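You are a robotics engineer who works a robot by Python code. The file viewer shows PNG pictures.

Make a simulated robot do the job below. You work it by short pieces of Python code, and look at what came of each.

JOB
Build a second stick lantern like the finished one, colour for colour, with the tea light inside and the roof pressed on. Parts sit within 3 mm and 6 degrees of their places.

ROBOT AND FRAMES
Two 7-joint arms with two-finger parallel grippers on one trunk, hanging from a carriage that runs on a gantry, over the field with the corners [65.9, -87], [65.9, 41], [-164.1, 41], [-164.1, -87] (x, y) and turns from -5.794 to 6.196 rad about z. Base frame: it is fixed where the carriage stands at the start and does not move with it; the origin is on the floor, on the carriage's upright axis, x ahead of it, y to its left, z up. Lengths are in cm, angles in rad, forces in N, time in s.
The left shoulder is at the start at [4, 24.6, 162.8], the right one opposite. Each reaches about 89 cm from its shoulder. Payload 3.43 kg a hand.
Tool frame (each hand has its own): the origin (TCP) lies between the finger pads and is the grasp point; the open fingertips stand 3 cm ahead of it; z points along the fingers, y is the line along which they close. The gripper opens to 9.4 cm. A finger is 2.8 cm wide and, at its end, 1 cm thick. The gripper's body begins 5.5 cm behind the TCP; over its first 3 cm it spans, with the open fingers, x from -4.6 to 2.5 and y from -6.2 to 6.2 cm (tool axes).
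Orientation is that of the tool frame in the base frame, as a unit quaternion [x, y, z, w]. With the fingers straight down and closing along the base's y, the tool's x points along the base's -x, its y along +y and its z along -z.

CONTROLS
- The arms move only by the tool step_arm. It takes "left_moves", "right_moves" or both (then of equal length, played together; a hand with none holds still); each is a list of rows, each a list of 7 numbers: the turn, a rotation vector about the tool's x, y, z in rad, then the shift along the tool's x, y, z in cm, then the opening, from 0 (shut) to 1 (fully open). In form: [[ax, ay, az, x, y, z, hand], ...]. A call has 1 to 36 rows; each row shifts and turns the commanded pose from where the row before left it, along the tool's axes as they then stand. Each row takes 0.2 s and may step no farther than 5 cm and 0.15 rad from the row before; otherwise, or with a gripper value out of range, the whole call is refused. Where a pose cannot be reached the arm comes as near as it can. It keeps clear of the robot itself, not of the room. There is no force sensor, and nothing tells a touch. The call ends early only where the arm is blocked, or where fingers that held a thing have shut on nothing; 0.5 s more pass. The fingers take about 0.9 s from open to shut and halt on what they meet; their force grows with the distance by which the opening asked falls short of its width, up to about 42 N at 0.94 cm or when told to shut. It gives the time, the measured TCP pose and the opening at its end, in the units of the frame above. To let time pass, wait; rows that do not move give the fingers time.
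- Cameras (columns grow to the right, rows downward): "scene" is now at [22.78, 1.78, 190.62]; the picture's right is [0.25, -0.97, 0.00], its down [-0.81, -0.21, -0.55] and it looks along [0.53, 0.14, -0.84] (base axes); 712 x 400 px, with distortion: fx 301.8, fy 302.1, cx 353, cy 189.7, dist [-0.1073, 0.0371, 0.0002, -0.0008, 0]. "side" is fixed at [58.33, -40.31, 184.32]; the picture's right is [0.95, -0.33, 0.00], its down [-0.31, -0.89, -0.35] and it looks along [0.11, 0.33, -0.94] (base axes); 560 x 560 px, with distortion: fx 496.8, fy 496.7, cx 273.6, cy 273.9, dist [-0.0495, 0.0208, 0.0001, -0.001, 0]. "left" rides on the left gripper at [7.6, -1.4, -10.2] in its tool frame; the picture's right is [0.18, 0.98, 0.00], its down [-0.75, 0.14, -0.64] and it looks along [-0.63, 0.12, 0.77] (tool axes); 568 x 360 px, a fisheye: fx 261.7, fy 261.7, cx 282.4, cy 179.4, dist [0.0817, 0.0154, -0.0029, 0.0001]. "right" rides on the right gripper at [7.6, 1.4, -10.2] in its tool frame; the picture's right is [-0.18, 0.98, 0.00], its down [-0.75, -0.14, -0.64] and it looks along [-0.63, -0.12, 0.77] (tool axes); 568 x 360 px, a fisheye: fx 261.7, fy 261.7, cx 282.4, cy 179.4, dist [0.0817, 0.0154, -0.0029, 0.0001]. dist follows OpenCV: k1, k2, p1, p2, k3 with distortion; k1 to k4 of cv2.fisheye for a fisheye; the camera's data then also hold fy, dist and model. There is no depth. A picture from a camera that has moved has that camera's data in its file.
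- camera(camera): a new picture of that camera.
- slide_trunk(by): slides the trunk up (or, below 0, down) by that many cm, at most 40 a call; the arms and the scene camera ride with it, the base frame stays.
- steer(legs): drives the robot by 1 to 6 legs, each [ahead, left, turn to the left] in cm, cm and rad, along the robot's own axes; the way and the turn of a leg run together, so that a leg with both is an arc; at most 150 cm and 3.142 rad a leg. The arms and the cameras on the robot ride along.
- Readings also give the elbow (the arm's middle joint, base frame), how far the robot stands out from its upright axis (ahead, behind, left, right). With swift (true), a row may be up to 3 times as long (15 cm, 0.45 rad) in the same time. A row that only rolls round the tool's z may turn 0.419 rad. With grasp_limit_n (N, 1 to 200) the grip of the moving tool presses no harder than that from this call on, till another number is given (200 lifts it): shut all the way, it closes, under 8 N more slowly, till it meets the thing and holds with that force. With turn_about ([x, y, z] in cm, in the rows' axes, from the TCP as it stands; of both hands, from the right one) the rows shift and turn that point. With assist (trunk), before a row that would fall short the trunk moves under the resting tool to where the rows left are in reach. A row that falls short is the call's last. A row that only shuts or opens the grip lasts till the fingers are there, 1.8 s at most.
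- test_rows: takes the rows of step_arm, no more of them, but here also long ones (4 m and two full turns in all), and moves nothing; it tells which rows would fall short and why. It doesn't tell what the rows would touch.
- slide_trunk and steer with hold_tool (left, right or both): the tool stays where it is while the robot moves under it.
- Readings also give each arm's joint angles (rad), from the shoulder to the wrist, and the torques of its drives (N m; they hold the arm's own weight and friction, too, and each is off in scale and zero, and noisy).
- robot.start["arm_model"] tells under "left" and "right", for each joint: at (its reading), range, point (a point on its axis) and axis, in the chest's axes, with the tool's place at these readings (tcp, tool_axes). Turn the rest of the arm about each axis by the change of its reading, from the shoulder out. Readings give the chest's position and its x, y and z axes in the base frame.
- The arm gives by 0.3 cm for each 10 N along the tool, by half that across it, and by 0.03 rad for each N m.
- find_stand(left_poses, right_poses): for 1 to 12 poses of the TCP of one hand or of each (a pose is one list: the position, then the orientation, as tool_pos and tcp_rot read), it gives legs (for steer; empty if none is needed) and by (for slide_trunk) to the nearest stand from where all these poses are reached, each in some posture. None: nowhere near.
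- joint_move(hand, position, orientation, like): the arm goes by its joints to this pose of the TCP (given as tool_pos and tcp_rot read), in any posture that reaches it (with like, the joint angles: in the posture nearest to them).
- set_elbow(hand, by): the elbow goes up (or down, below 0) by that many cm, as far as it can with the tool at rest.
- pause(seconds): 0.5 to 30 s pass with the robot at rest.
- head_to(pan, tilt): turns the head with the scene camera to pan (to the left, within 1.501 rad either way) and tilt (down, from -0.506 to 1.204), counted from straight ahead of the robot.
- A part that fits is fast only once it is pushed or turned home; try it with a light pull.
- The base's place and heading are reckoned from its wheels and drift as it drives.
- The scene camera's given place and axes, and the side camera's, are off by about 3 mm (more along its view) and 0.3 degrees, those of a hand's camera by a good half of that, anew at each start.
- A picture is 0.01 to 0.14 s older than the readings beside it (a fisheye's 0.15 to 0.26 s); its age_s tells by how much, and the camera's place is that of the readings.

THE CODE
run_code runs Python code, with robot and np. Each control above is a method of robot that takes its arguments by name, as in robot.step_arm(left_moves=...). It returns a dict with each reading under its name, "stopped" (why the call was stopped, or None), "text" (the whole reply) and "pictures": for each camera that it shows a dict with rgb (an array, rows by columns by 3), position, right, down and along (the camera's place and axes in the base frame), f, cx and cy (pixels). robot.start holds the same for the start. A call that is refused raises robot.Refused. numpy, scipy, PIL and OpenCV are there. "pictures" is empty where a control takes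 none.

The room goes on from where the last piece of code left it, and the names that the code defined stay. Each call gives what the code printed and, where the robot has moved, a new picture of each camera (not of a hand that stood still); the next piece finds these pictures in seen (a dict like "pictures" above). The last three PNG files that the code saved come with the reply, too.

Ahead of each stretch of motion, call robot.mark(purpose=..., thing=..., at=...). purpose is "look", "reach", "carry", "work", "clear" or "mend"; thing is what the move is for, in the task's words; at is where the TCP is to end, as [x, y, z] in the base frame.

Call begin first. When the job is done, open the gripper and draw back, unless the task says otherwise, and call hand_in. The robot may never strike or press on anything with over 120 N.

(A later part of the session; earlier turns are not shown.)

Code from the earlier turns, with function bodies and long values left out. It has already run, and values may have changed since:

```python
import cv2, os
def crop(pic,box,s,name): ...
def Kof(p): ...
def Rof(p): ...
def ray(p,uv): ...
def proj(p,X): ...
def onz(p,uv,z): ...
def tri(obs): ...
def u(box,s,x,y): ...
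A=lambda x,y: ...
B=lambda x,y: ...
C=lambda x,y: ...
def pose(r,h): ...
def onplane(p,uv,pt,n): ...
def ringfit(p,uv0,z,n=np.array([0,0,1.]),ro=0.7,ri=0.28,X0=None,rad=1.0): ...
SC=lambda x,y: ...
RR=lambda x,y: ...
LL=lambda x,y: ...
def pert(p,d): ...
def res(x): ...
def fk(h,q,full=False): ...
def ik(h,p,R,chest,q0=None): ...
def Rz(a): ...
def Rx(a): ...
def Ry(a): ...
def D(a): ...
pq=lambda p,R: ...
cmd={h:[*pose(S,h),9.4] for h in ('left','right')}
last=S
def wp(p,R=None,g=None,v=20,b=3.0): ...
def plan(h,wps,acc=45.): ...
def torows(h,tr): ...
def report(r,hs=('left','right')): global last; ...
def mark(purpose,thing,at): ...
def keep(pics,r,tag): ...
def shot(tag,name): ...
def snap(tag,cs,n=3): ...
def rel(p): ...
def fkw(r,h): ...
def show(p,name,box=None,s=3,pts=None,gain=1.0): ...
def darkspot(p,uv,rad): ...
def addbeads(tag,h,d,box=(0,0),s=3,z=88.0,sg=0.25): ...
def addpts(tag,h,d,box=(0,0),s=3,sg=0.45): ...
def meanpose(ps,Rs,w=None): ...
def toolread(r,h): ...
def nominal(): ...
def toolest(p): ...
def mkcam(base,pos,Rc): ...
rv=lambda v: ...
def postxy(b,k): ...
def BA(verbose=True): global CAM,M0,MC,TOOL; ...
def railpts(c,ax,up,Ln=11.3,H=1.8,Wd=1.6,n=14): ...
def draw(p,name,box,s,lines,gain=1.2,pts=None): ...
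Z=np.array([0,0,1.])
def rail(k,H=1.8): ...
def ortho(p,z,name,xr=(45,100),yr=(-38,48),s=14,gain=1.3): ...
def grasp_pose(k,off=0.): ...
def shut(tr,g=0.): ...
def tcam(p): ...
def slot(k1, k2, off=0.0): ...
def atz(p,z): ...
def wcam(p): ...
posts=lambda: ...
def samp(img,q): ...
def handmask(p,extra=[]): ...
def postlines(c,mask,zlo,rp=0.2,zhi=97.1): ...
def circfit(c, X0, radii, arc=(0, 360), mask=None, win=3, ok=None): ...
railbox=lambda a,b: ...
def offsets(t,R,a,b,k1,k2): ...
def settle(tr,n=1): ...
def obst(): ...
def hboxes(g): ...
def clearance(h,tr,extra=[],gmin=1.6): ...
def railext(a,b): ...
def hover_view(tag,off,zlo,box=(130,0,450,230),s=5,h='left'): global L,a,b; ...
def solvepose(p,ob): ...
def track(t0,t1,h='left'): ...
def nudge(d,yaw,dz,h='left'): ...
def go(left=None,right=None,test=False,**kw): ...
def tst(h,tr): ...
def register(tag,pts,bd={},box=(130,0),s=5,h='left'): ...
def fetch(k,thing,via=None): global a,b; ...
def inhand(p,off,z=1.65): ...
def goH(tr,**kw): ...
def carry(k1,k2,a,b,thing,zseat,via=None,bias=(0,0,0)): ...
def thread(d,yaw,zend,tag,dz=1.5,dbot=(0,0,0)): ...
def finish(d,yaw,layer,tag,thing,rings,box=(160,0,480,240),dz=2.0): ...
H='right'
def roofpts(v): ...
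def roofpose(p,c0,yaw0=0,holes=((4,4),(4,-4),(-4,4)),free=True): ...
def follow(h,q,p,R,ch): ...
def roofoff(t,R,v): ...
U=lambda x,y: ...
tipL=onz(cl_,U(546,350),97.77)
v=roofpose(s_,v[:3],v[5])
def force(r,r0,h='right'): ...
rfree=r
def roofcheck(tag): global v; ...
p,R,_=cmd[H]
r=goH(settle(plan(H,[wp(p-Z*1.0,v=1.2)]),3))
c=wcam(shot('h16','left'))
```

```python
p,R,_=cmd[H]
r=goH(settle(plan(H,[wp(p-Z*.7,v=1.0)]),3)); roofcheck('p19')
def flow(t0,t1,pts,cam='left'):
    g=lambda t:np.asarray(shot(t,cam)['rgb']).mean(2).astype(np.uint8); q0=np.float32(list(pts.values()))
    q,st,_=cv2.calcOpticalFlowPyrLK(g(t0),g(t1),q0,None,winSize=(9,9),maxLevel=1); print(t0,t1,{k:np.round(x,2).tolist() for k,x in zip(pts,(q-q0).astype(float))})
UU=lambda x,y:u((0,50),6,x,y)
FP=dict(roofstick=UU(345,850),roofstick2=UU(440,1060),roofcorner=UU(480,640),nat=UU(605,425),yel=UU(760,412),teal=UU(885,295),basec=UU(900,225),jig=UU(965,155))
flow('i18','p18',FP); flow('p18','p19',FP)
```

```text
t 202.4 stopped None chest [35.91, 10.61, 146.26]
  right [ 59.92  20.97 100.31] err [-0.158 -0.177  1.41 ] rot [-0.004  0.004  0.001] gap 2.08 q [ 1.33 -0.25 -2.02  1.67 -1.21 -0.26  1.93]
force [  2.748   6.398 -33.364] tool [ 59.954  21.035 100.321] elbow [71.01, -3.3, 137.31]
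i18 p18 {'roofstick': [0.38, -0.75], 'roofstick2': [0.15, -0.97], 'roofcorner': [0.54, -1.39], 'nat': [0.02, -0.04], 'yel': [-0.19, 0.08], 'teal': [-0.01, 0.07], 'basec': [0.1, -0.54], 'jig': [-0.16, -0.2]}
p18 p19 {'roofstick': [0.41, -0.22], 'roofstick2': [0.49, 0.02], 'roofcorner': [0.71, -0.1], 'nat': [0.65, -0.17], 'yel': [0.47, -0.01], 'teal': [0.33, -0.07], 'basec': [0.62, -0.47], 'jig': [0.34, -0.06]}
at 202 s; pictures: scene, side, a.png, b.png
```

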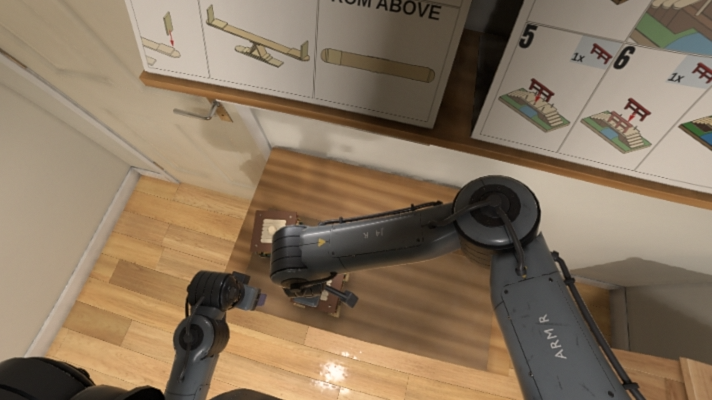

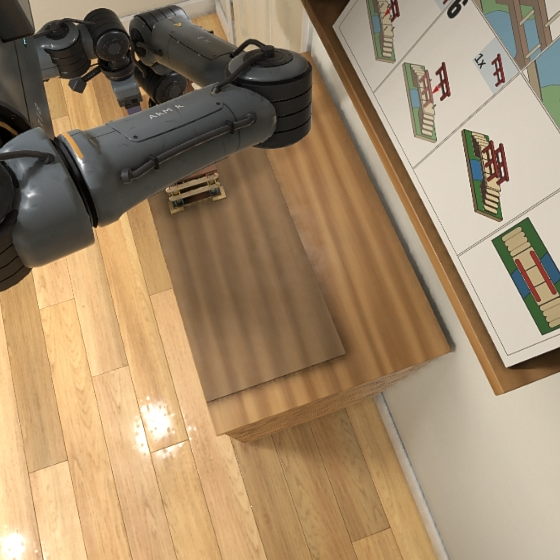

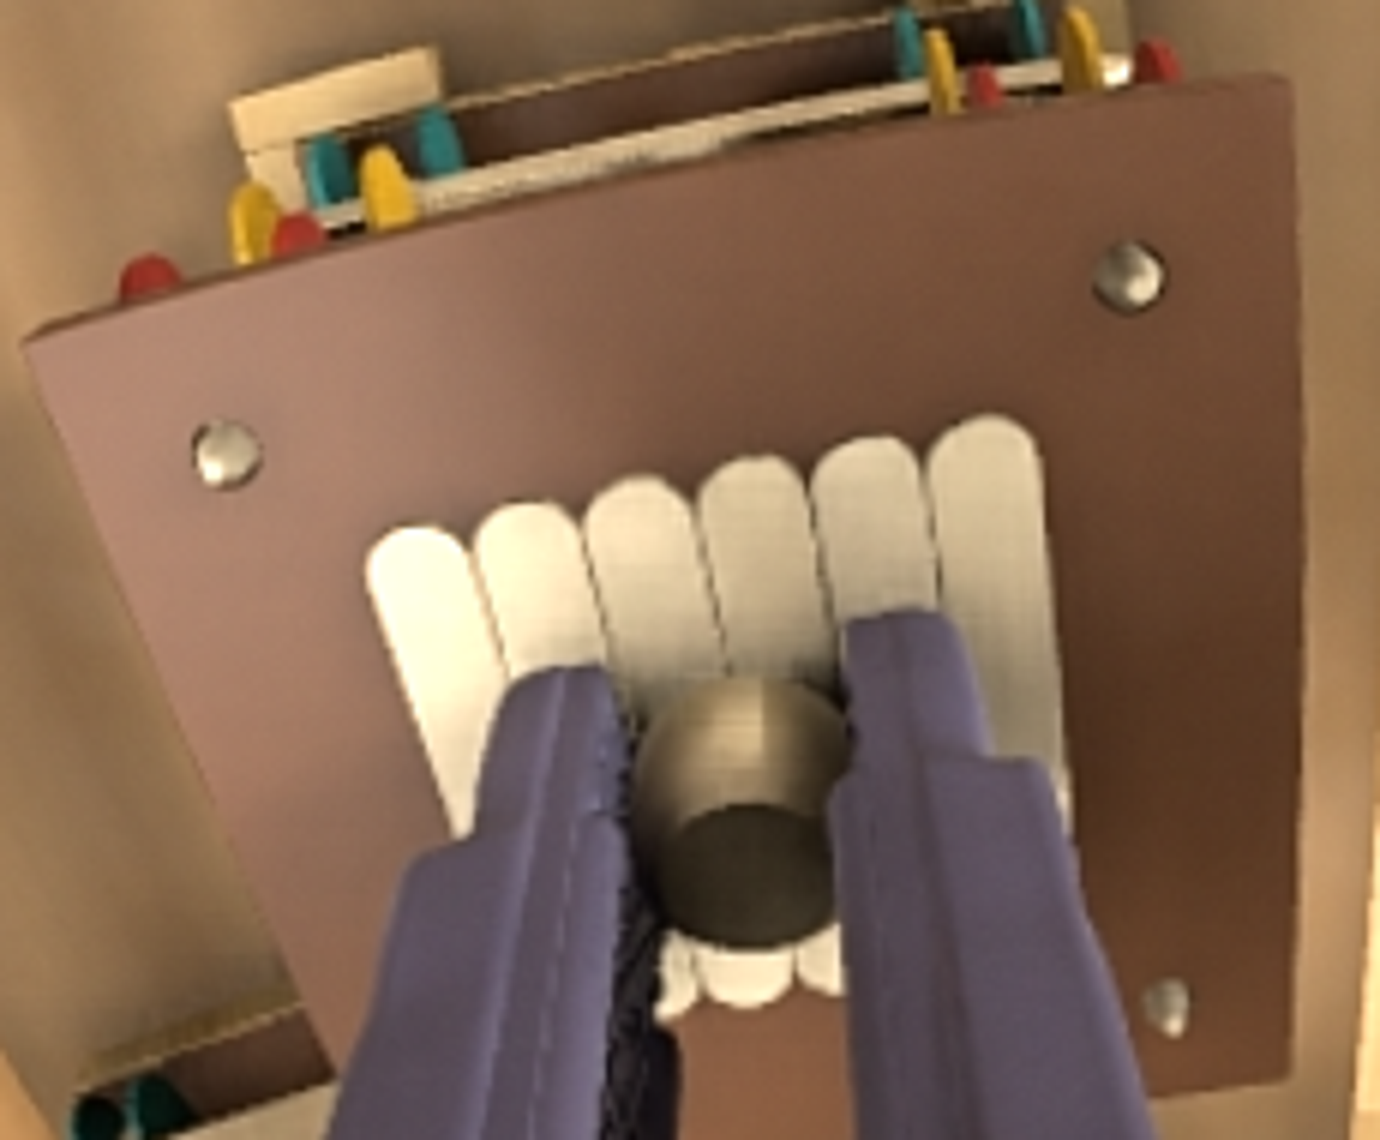

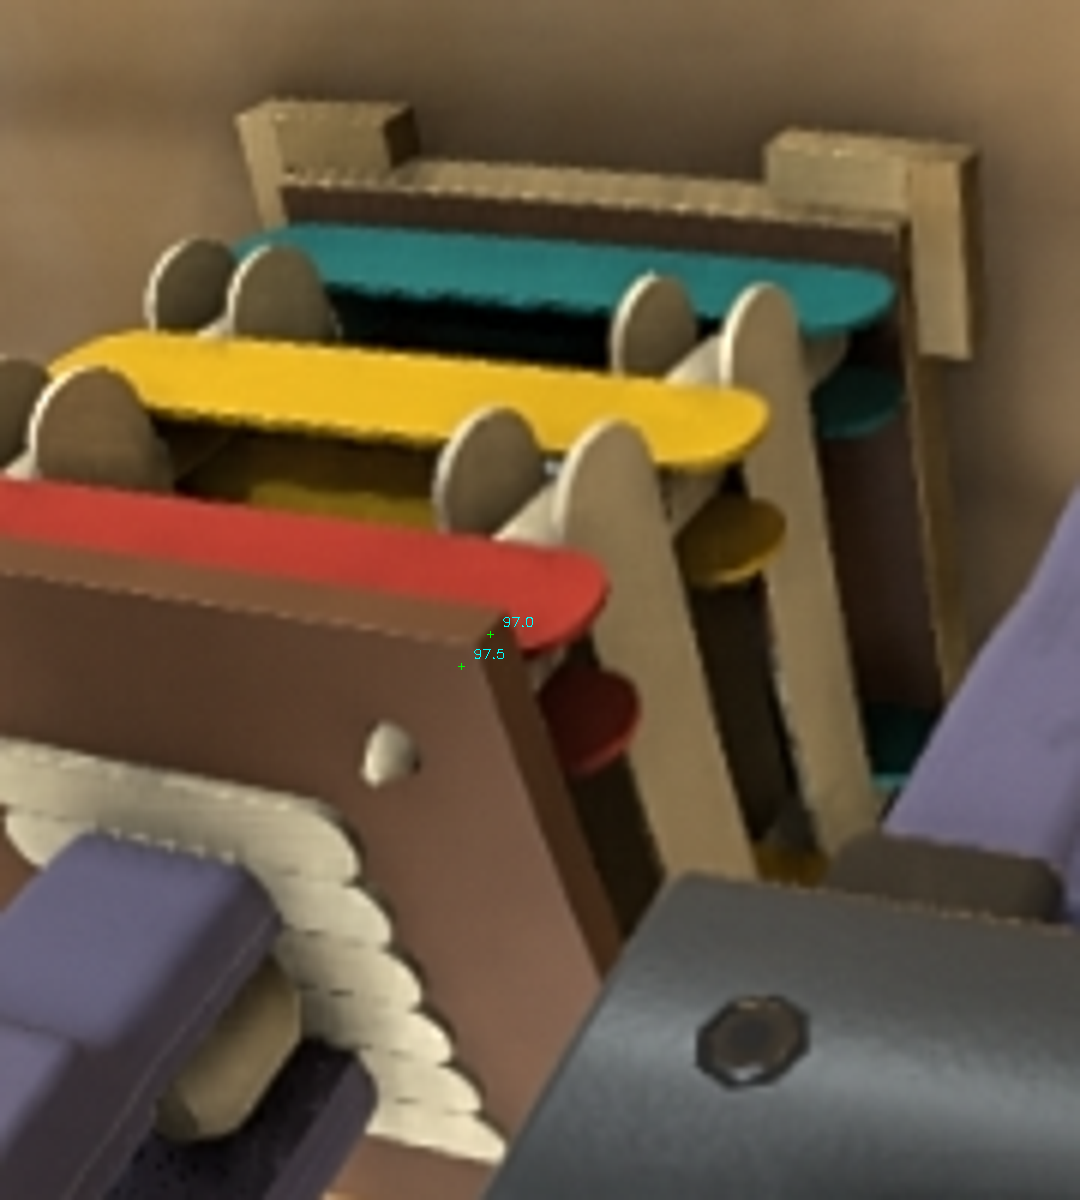

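```python
p=cmd[H][0].copy(); R=cmd[H][1]
snap('prepull',['right','left'])
mark('work','roof',atz(p,100.6))
goH(settle([[atz(p,99.5),R,0.0],[atz(p,100.0),R,0.0],[atz(p,100.2),R,0.0],[atz(p,100.3),R,0.0]],3))
roofcheck('pull1'); flow('p18','pull1',FP); flow('prepull','pull1',FP); print(FP)
```

```text
t 203.9 stopped None chest [35.88, 10.64, 146.25]
  right [ 60.    21.01 100.63] err [-0.078 -0.137  0.33 ] rot [-0.004  0.004  0.004] gap 2.08 q [ 1.34 -0.24 -2.01  1.68 -1.21 -0.26  1.92]
force [-0.058  0.606  0.084] tool [ 59.973  21.035 100.523] elbow [70.6, -3.21, 137.78]
p18 pull1 {'roofstick': [-0.6, 1.24], 'roofstick2': [-0.25, 1.08], 'roofcorner': [-0.64, 1.83], 'nat': [-0.55, 1.13], 'yel': [-0.26, 0.85], 'teal': [0.06, 0.69], 'basec': [0.09, 0.44], 'jig': [0.28, 0.18]}
prepull pull1 {'roofstick': [-1.15, 1.5], 'roofstick2': [-0.88, 1.05], 'roofcorner': [-1.55, 1.62], 'nat': [-1.39, 1.22], 'yel': [-1.2, 0.98], 'teal': [-0.68, 0.78], 'basec': [-0.36, 0.51], 'jig': [-0.14, 0.29]}
{'roofstick': array([ 57.083, 191.25 ]), 'roofstick2': array([ 72.917, 226.25 ]), 'roofcorner': array([ 79.583, 156.25 ]), 'nat': array([100.417, 120.417]), 'yel': array([126.25, 118.25]), 'teal': array([147.083,  98.75 ]), 'basec': array([149.583,  87.083]), 'jig': array([160.417,  75.417])}
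at 204 s; pictures: scene, side, a.png, b.png
```

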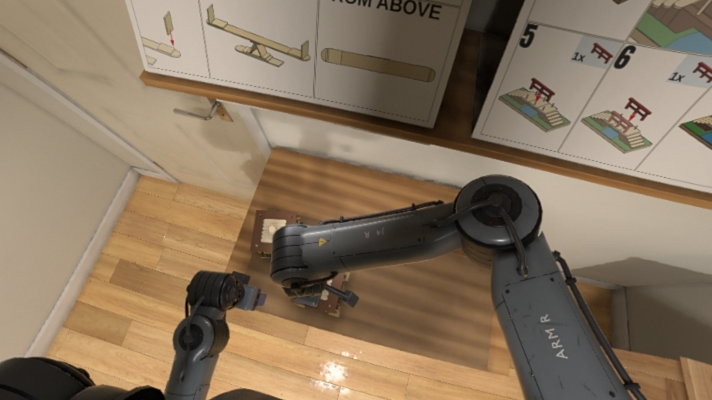

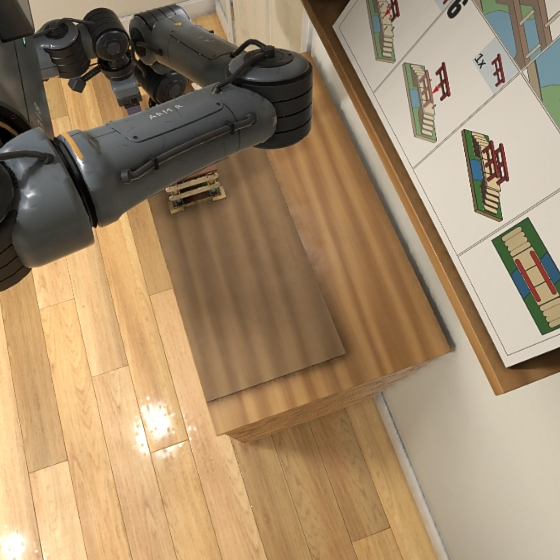

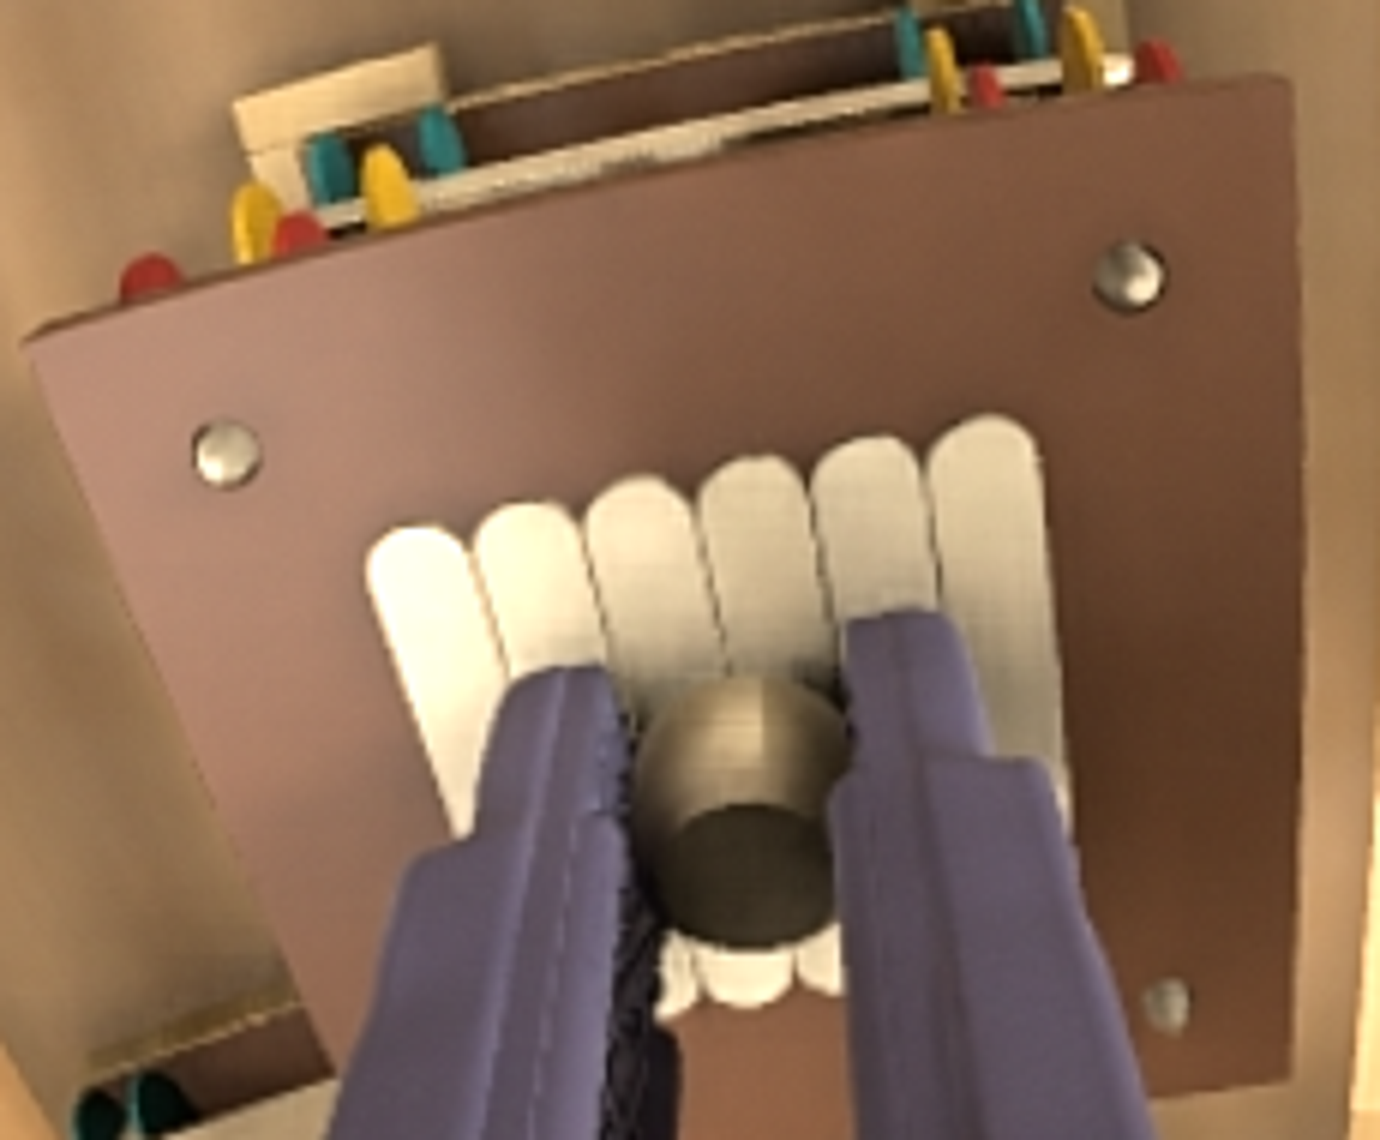

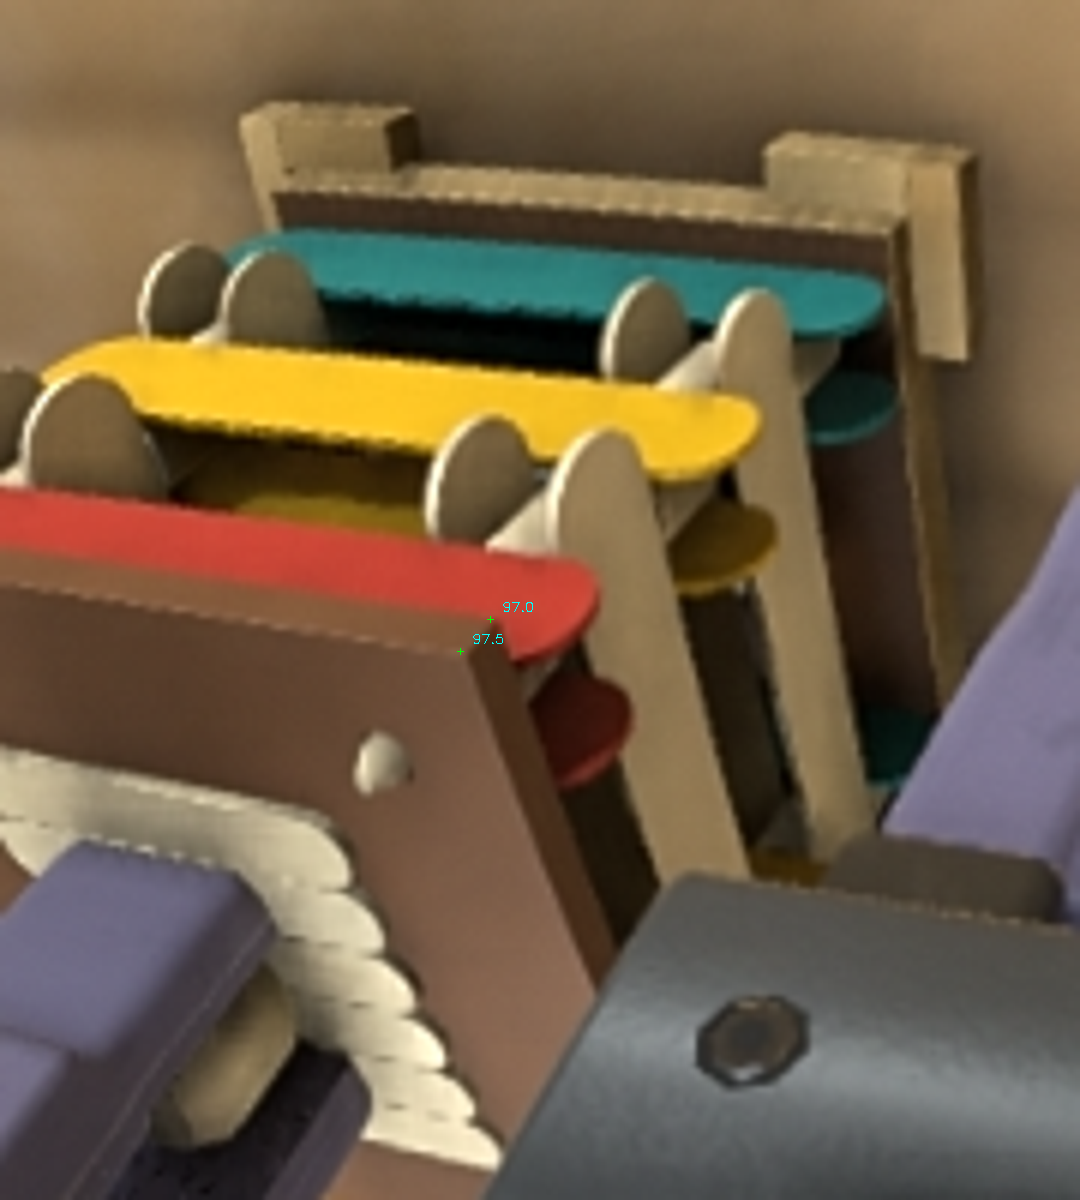

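```python
goH(settle([[atz(p,100.5),R,0.0]],3))
roofcheck('pull2'); flow('pull1','pull2',FP); flow('prepull','pull2',FP)
TP={'tipA':np.array([160+227/6,10+455/6]),'tipB':np.array([160+1130/6,10+275/6]),'tipC':np.array([160+1166/6,10+1003/6]),'stickA':np.array([160+400/6,10+535/6]),'stickB':np.array([160+1010/6,10+420/6]),'jig':np.array([160+240/6,10+105/6])}
flow('prepull','pull2',TP,'right');flow('pull1','pull2',TP,'right')
```

```text
t 204.8 stopped None chest [35.88, 10.64, 146.25]
  right [ 60.02  21.04 100.67] err [-0.058 -0.107  0.17 ] rot [-0.004  0.004  0.004] gap 2.08 q [ 1.34 -0.24 -2.01  1.68 -1.22 -0.26  1.93]
force [-0.158  1.798 -1.208] tool [ 60.005  21.044 100.667] elbow [70.77, -3.34, 137.59]
pull1 pull2 {'roofstick': [-2.07, 1.81], 'roofstick2': [-1.55, 1.85], 'roofcorner': [-1.94, 0.95], 'nat': [-1.72, 0.92], 'yel': [-1.99, 1.36], 'teal': [-0.99, 0.62], 'basec': [-0.21, -0.21], 'jig': [-0.22, 0.04]}
prepull pull2 {'roofstick': [-3.33, 3.12], 'roofstick2': [-2.46, 2.84], 'roofcorner': [-3.88, 3.07], 'nat': [-3.3, 2.51], 'yel': [-3.2, 2.31], 'teal': [-2.55, 1.62], 'basec': [-0.58, 0.27], 'jig': [-0.41, 0.35]}
prepull pull2 {'tipA': [0.21, -0.1], 'tipB': [-0.02, 0.01], 'tipC': [-0.0, -0.46], 'stickA': [-0.02, 0.04], 'stickB': [-0.06, 0.06], 'jig': [1.4, -0.15]}
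pull1 pull2 {'tipA': [-0.0, -0.01], 'tipB': [-0.02, 0.02], 'tipC': [0.05, -0.04], 'stickA': [0.0, 0.01], 'stickB': [-0.01, 0.01], 'jig': [0.51, -0.16]}
at 205 s; pictures: scene, side, a.png, b.png
```

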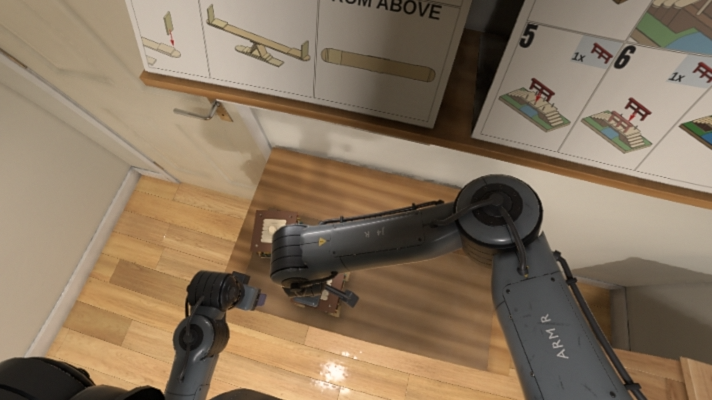

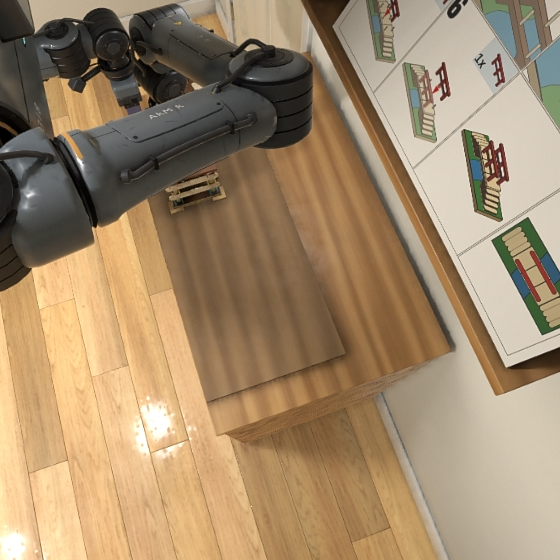

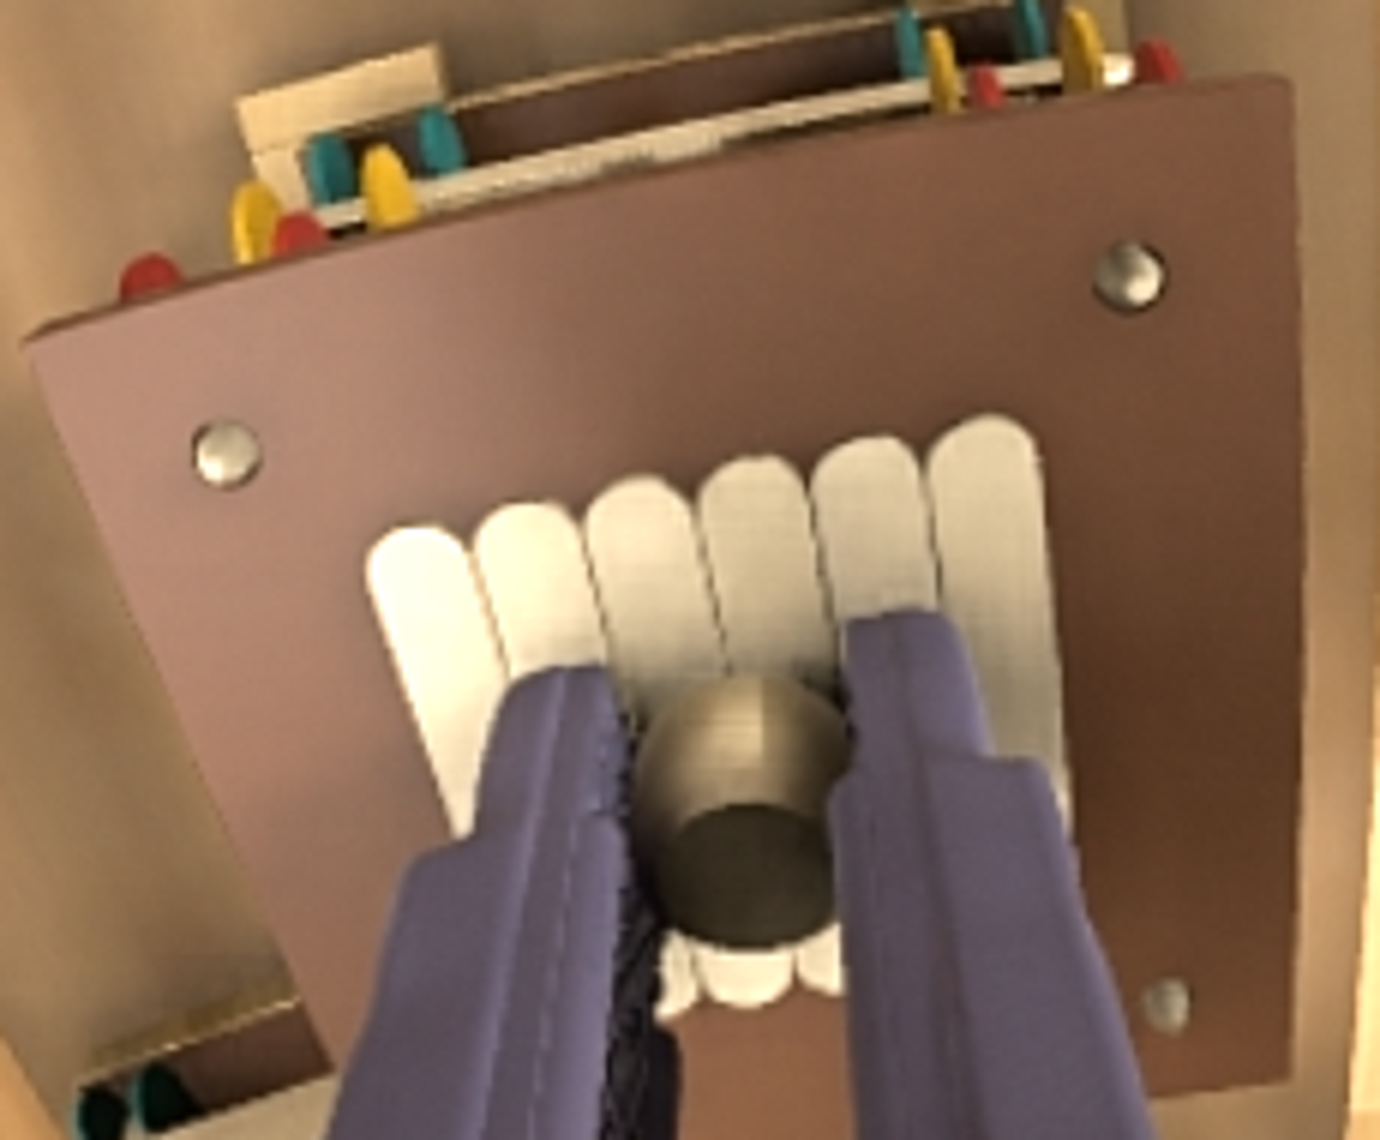

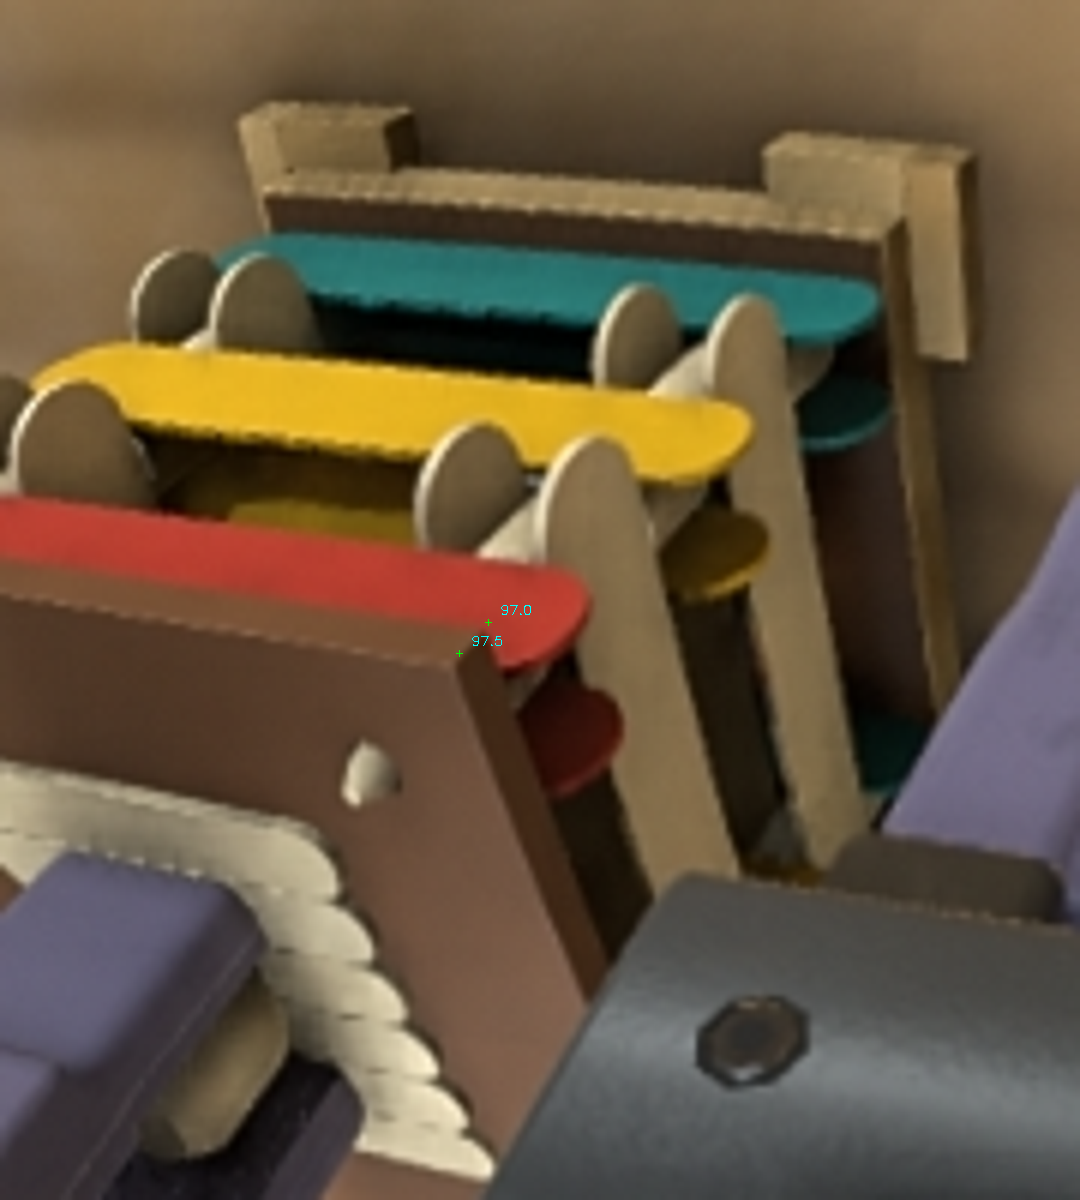

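```python
ch=np.array(last['chest position']); q=np.array(last['right_joint angles'])
for path in ([(60.08,21.15,104.5),(56,17,105.5),(52,10,106),(50,6,106)],[(60.08,21.15,104.5),(55,20,106),(50,16,107),(48,13,107)],[(60.08,21.15,104.5),(58,16,106),(56,10,107),(54,6,107)]):
    qq=q.copy()
    for P in path:
        qq=follow('right',qq,np.array(P),R,ch); print(P,np.round(qq,2),np.round(fk('right',qq,True)[2][3]+ch,1))
    print()
print(R, R@np.array([7.6,1.4,-10.2]))
print([j['range'] for j in robot.start['arm_model']['right']['joints']] if 'joints' in robot.start['arm_model']['right'] else robot.start['arm_model']['right'].keys())
```

```text
(60.08, 21.15, 104.5) [ 1.4  -0.23 -1.94  1.76 -1.28 -0.22  2.  ] [ 71.6  -3.4 139.7]
(56, 17, 105.5) [ 1.4  -0.17 -1.94  1.98 -1.32 -0.29  2.16] [ 72.1  -5.2 139.6]
(52, 10, 106) [ 1.4  -0.08 -2.    2.25 -1.34 -0.39  2.33] [ 72.7  -8.4 139.3]
(50, 6, 106) [ 1.39 -0.04 -2.06  2.37 -1.35 -0.47  2.41] [ 72.8  -9.9 138.8]

(60.08, 21.15, 104.5) [ 1.4  -0.23 -1.94  1.76 -1.28 -0.22  2.  ] [ 71.6  -3.4 139.7]
(55, 20, 106) [ 1.4  -0.26 -1.92  1.91 -1.34 -0.26  2.18] [ 71.1  -2.3 139.6]
(50, 16, 107) [ 1.38 -0.27 -1.94  2.12 -1.39 -0.32  2.4 ] [ 71.   -2.3 139.2]
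(48, 13, 107) [ 1.37 -0.25 -1.97  2.23 -1.41 -0.37  2.5 ] [ 71.1  -2.7 138.8]

(60.08, 21.15, 104.5) [ 1.4  -0.23 -1.94  1.76 -1.28 -0.22  2.  ] [ 71.6  -3.4 139.7]
(58, 16, 106) [ 1.43 -0.12 -1.93  1.99 -1.31 -0.27  2.11] [ 72.7  -7.1 140.4]
(56, 10, 107) [ 1.45  0.01 -1.96  2.21 -1.32 -0.33  2.2 ] [ 73.4 -11.3 140.9]
(54, 6, 107) [ 1.45  0.07 -2.01  2.34 -1.33 -0.4   2.26] [ 73.4 -13.6 140.7]

[[-0.007 -1.     0.   ]
 [-1.     0.007  0.   ]
 [-0.     0.    -1.   ]] [-1.453 -7.59  10.2  ]
dict_keys(['at', 'range', 'point', 'axis', 'slides', 'tcp', 'tool_axes'])
at 205 s; pictures: none, as the robot has not moved
```

```python
mark('work','roof',atz(p,100.3))
goH(settle([[atz(p,100.25),R,0.0],[atz(p,100.0),R,0.0],[atz(p,99.85),R,0.0]],2))
roofcheck('down'); flow('prepull','down',FP); flow('p18','down',FP); flow('prepull','down',TP,'right')
```

```text
t 205.9 stopped None chest [35.88, 10.63, 146.26]
  right [ 60.04  20.92 100.37] err [-0.038 -0.227  0.52 ] rot [-0.003  0.003  0.001] gap 2.08 q [ 1.33 -0.24 -2.02  1.68 -1.21 -0.27  1.93]
force [ 0.375  1.497 -5.233] tool [ 59.95   20.993 100.308] elbow [70.56, -3.1, 137.31]
prepull down {'roofstick': [-1.35, -0.26], 'roofstick2': [-1.19, -0.32], 'roofcorner': [-2.08, -0.32], 'nat': [-1.72, 0.15], 'yel': [-2.02, 0.17], 'teal': [-1.44, -0.05], 'basec': [-0.37, -0.33], 'jig': [-0.37, 0.42]}
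p18 down {'roofstick': [-0.78, -0.5], 'roofstick2': [-0.52, -0.28], 'roofcorner': [-0.83, -0.44], 'nat': [-0.82, -0.08], 'yel': [-0.95, -0.04], 'teal': [-0.07, -0.29], 'basec': [0.11, -0.38], 'jig': [0.1, 0.29]}
prepull down {'tipA': [0.14, -0.09], 'tipB': [0.01, 0.03], 'tipC': [0.01, 0.17], 'stickA': [0.03, 0.1], 'stickB': [-0.09, 0.15], 'jig': [0.45, 0.84]}
at 206 s; pictures: scene, side, a.png, b.png
```

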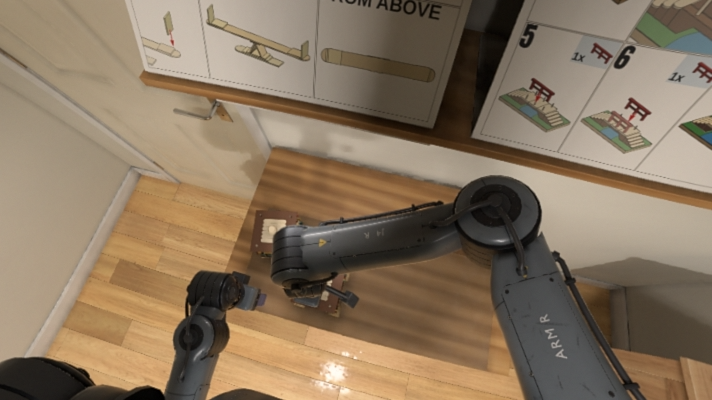

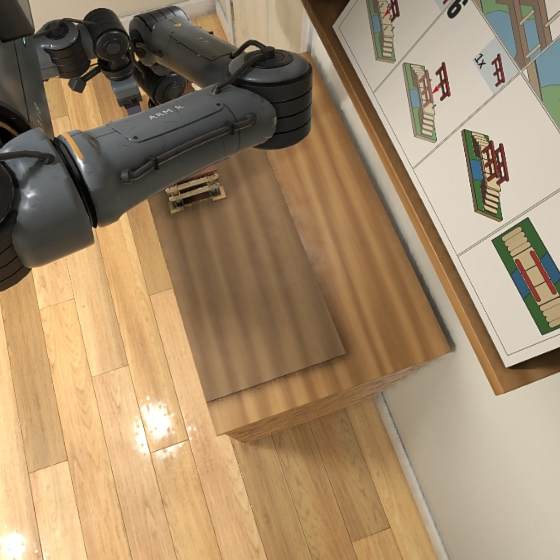

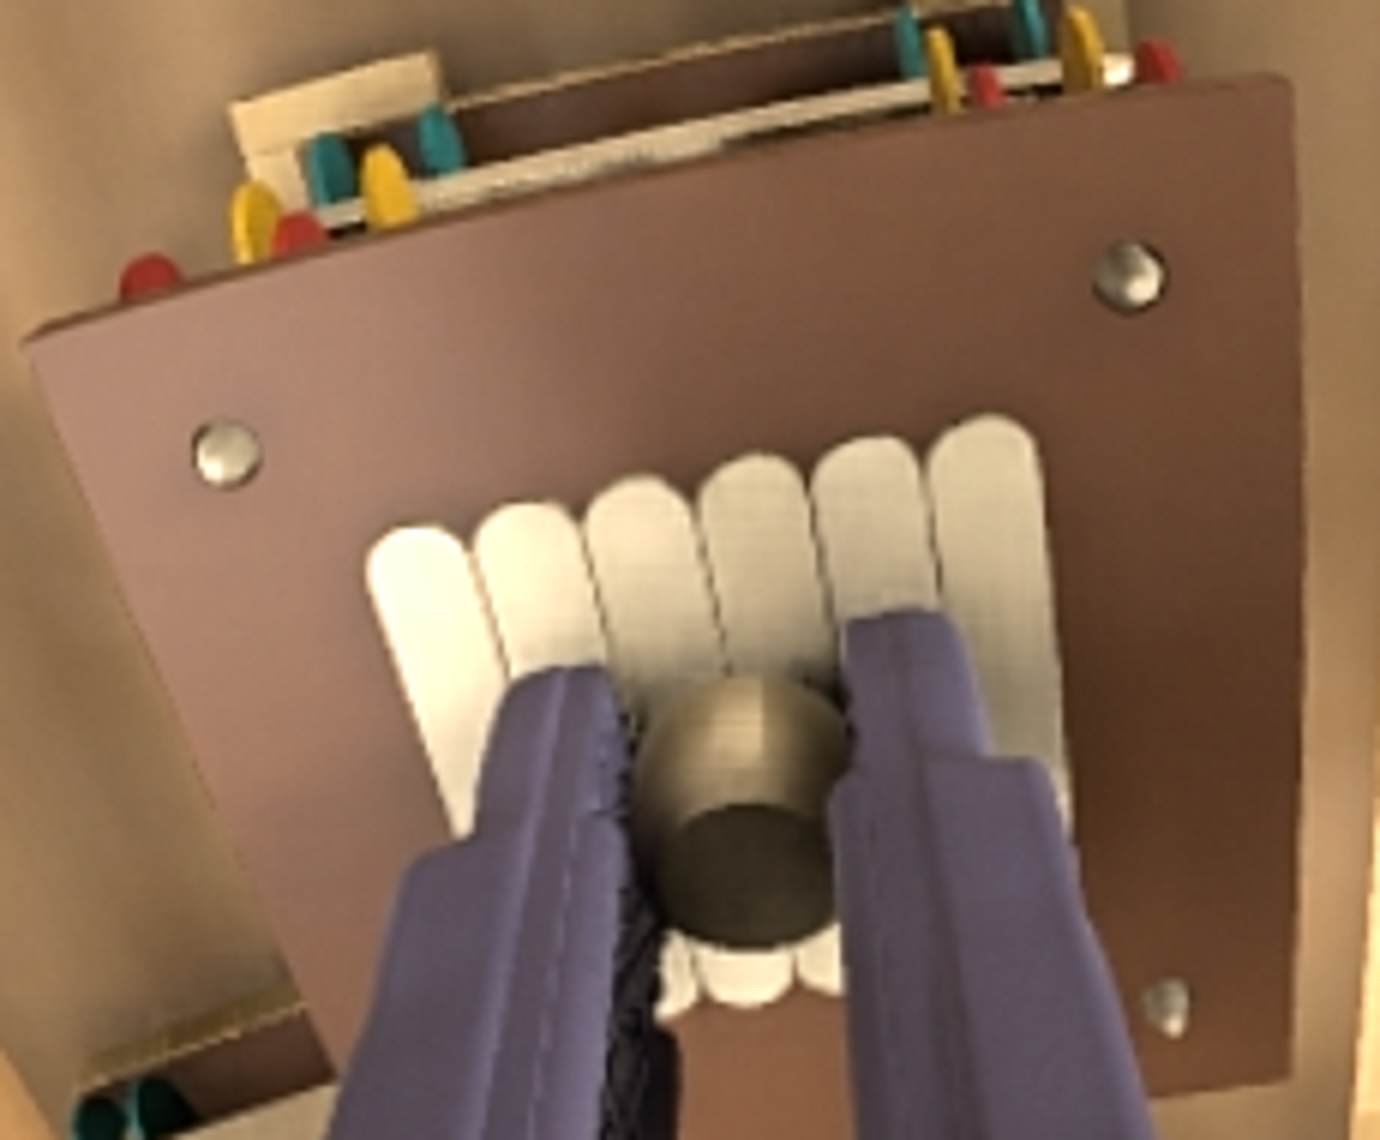

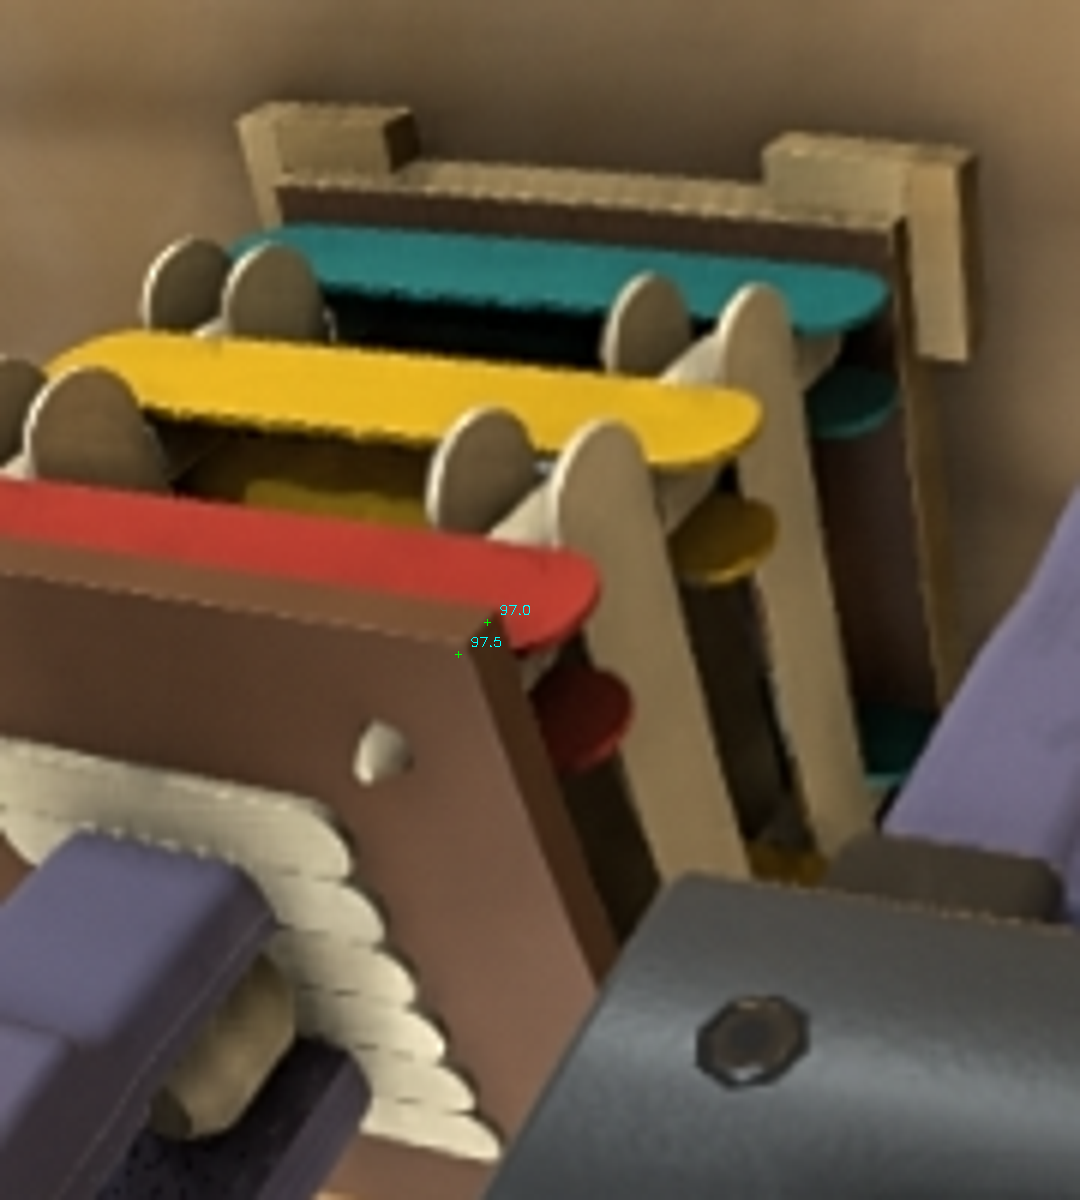

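```python
end=np.array([48.,14.,107.5])
mark('clear','roof',end)
c0=list(cmd[H])
pre=[[atz(p,100.0),R,0.0],[atz(p,100.0),R,4.0]]
cmd[H]=list(pre[-1])
tr=plan(H,[wp(atz(p,104.8),v=12,b=1.5),wp((55,20,106),v=16),wp(end,v=16)])
cmd[H]=c0
tr=settle(pre+tr,2)
print(np.round([t[0] for t in tr],1))
if tst(H,tr):
    goH(tr)
    print(last['right_elbow'])
    snap('fin',['left','right','side','scene'])
    flow('down','fin',FP)
    show(shot('fin','side'),'a.png',(130,90,290,240),6,None,1.3)
    show(shot('fin','scene'),'b.png',(235,190,395,340),6,None,1.3)
    show(wcam(shot('fin','left')),'c.png',(0,50,180,280),5,None,1.3)
```

```text
[[ 60.1  21.1 100. ]
 [ 60.1  21.1 100. ]
 [ 60.1  21.1 100.9]
 [ 60.1  21.1 103.2]
 [ 58.7  20.8 105.1]
 [ 55.7  20.  105.8]
 [ 53.1  18.4 106.4]
 [ 50.7  16.3 106.9]
 [ 48.7  14.6 107.3]
 [ 48.   14.  107.5]
 [ 48.   14.  107.5]
 [ 48.   14.  107.5]]
12 right hand would fall short: row 9, 10 (row 9: the arm would meet the robot's body; short by 0.7 cm and 0.0 rad; the last pose is in reach with the trunk moved by 5.0 cm; with assist the robot looks for a place from which the rows
at 206 s; pictures: scene, side
```

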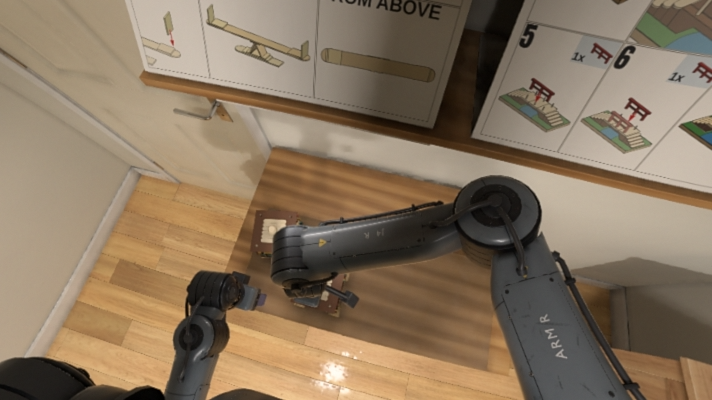

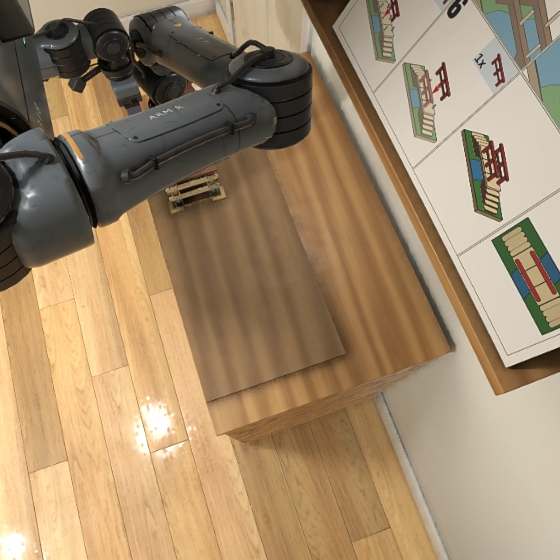

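```python
mark('clear','roof',atz(p,105.0)+[-18,0,0])
c0=list(cmd[H]); cmd[H]=list(pre[-1])
tr=plan(H,[wp(atz(p,105.0)+[-0.3,0,0],v=12)])
cmd[H]=c0; tr=pre+tr
if tst(H,tr):
    goH(tr); print(last['right_elbow'])
    assert last['right_finger_gap']>3.5 and last['right_tool_pos'][2]>104.3
    snap('up',['left','right']); flow('down','up',FP)
    r=robot.steer(legs=[[-18,0,0]]); last=r; print(r['text'][:900])
    snap('fin',['left','right','side','scene'])
    show(shot('fin','side'),'a.png',(130,70,300,240),6,None,1.3)
    show(shot('fin','scene'),'b.png',(230,100,410,270),6,None,1.3)
    show(shot('up','right'),'c.png',(150,0,420,260),4,None,1.3)
```

```text
6 every row is in reach
t 208.0 stopped None chest [35.97, 10.63, 146.28]
  right [ 59.75  21.09 105.33] err [-0.028 -0.057  0.33 ] rot [-0.003  0.003  0.001] gap 3.98 q [ 1.42 -0.23 -1.93  1.78 -1.29 -0.2   2.02]
[71.62, -3.42, 140.23]
down up {'roofstick': [0.78, 0.51], 'roofstick2': [0.39, 0.18], 'roofcorner': [0.81, 0.67], 'nat': [0.79, 1.11], 'yel': [0.79, 0.4], 'teal': [0.14, 0.68], 'basec': [-0.06, 0.52], 'jig': [0.08, -0.11]}
time: 209.7
left_tool_pos: [35.22, 37.28, 97.1]
left_tcp_rot: [-0.005, 1.0, -0.001, -0.001]
left_finger_gap: 5.89
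left_joint angles: [-0.813, -0.115, 0.103, 2.347, 0.024, -1.531, -0.171]
left_joint torques: [-3.83, -0.76, -0.65, 7.21, -0.1, -0.02, 0.03]
left_elbow: [0.01, 31.78, 121.03]
right_tool_pos: [42.08, 21.18, 105.27]
right_tcp_rot: [0.707, -0.707, 0.0, 0.002]
right_finger_gap: 3.98
right_joint angles: [1.422, -0.234, -1.929, 1.785, -1.286, -0.206, 2.016]
right_joint torques: [14.01, -1.74, 8.35, 1.98, -0.07, 0.04, 0.08]
right_elbow: [53.95, -3.51, 140.24]
trunk travel left (down, up): [-61.5, 16.6]
robot x, y, heading: [18.09, 10.73, -0.005]
stands out: [42.8, 25.6, 31.5, 31.5]
chest position: [18.17, 10.65, 146.22]
chest axes: [[1.0, 0.0002, -0.0003], [-0.0002, 1.0, 0.0], [0.0003, 0.0, 1.0]]
head pan, tilt: [0.257, 1.201]
at 210 s; pictures: scene, right, left, side, a.png, b.png, c.png
```

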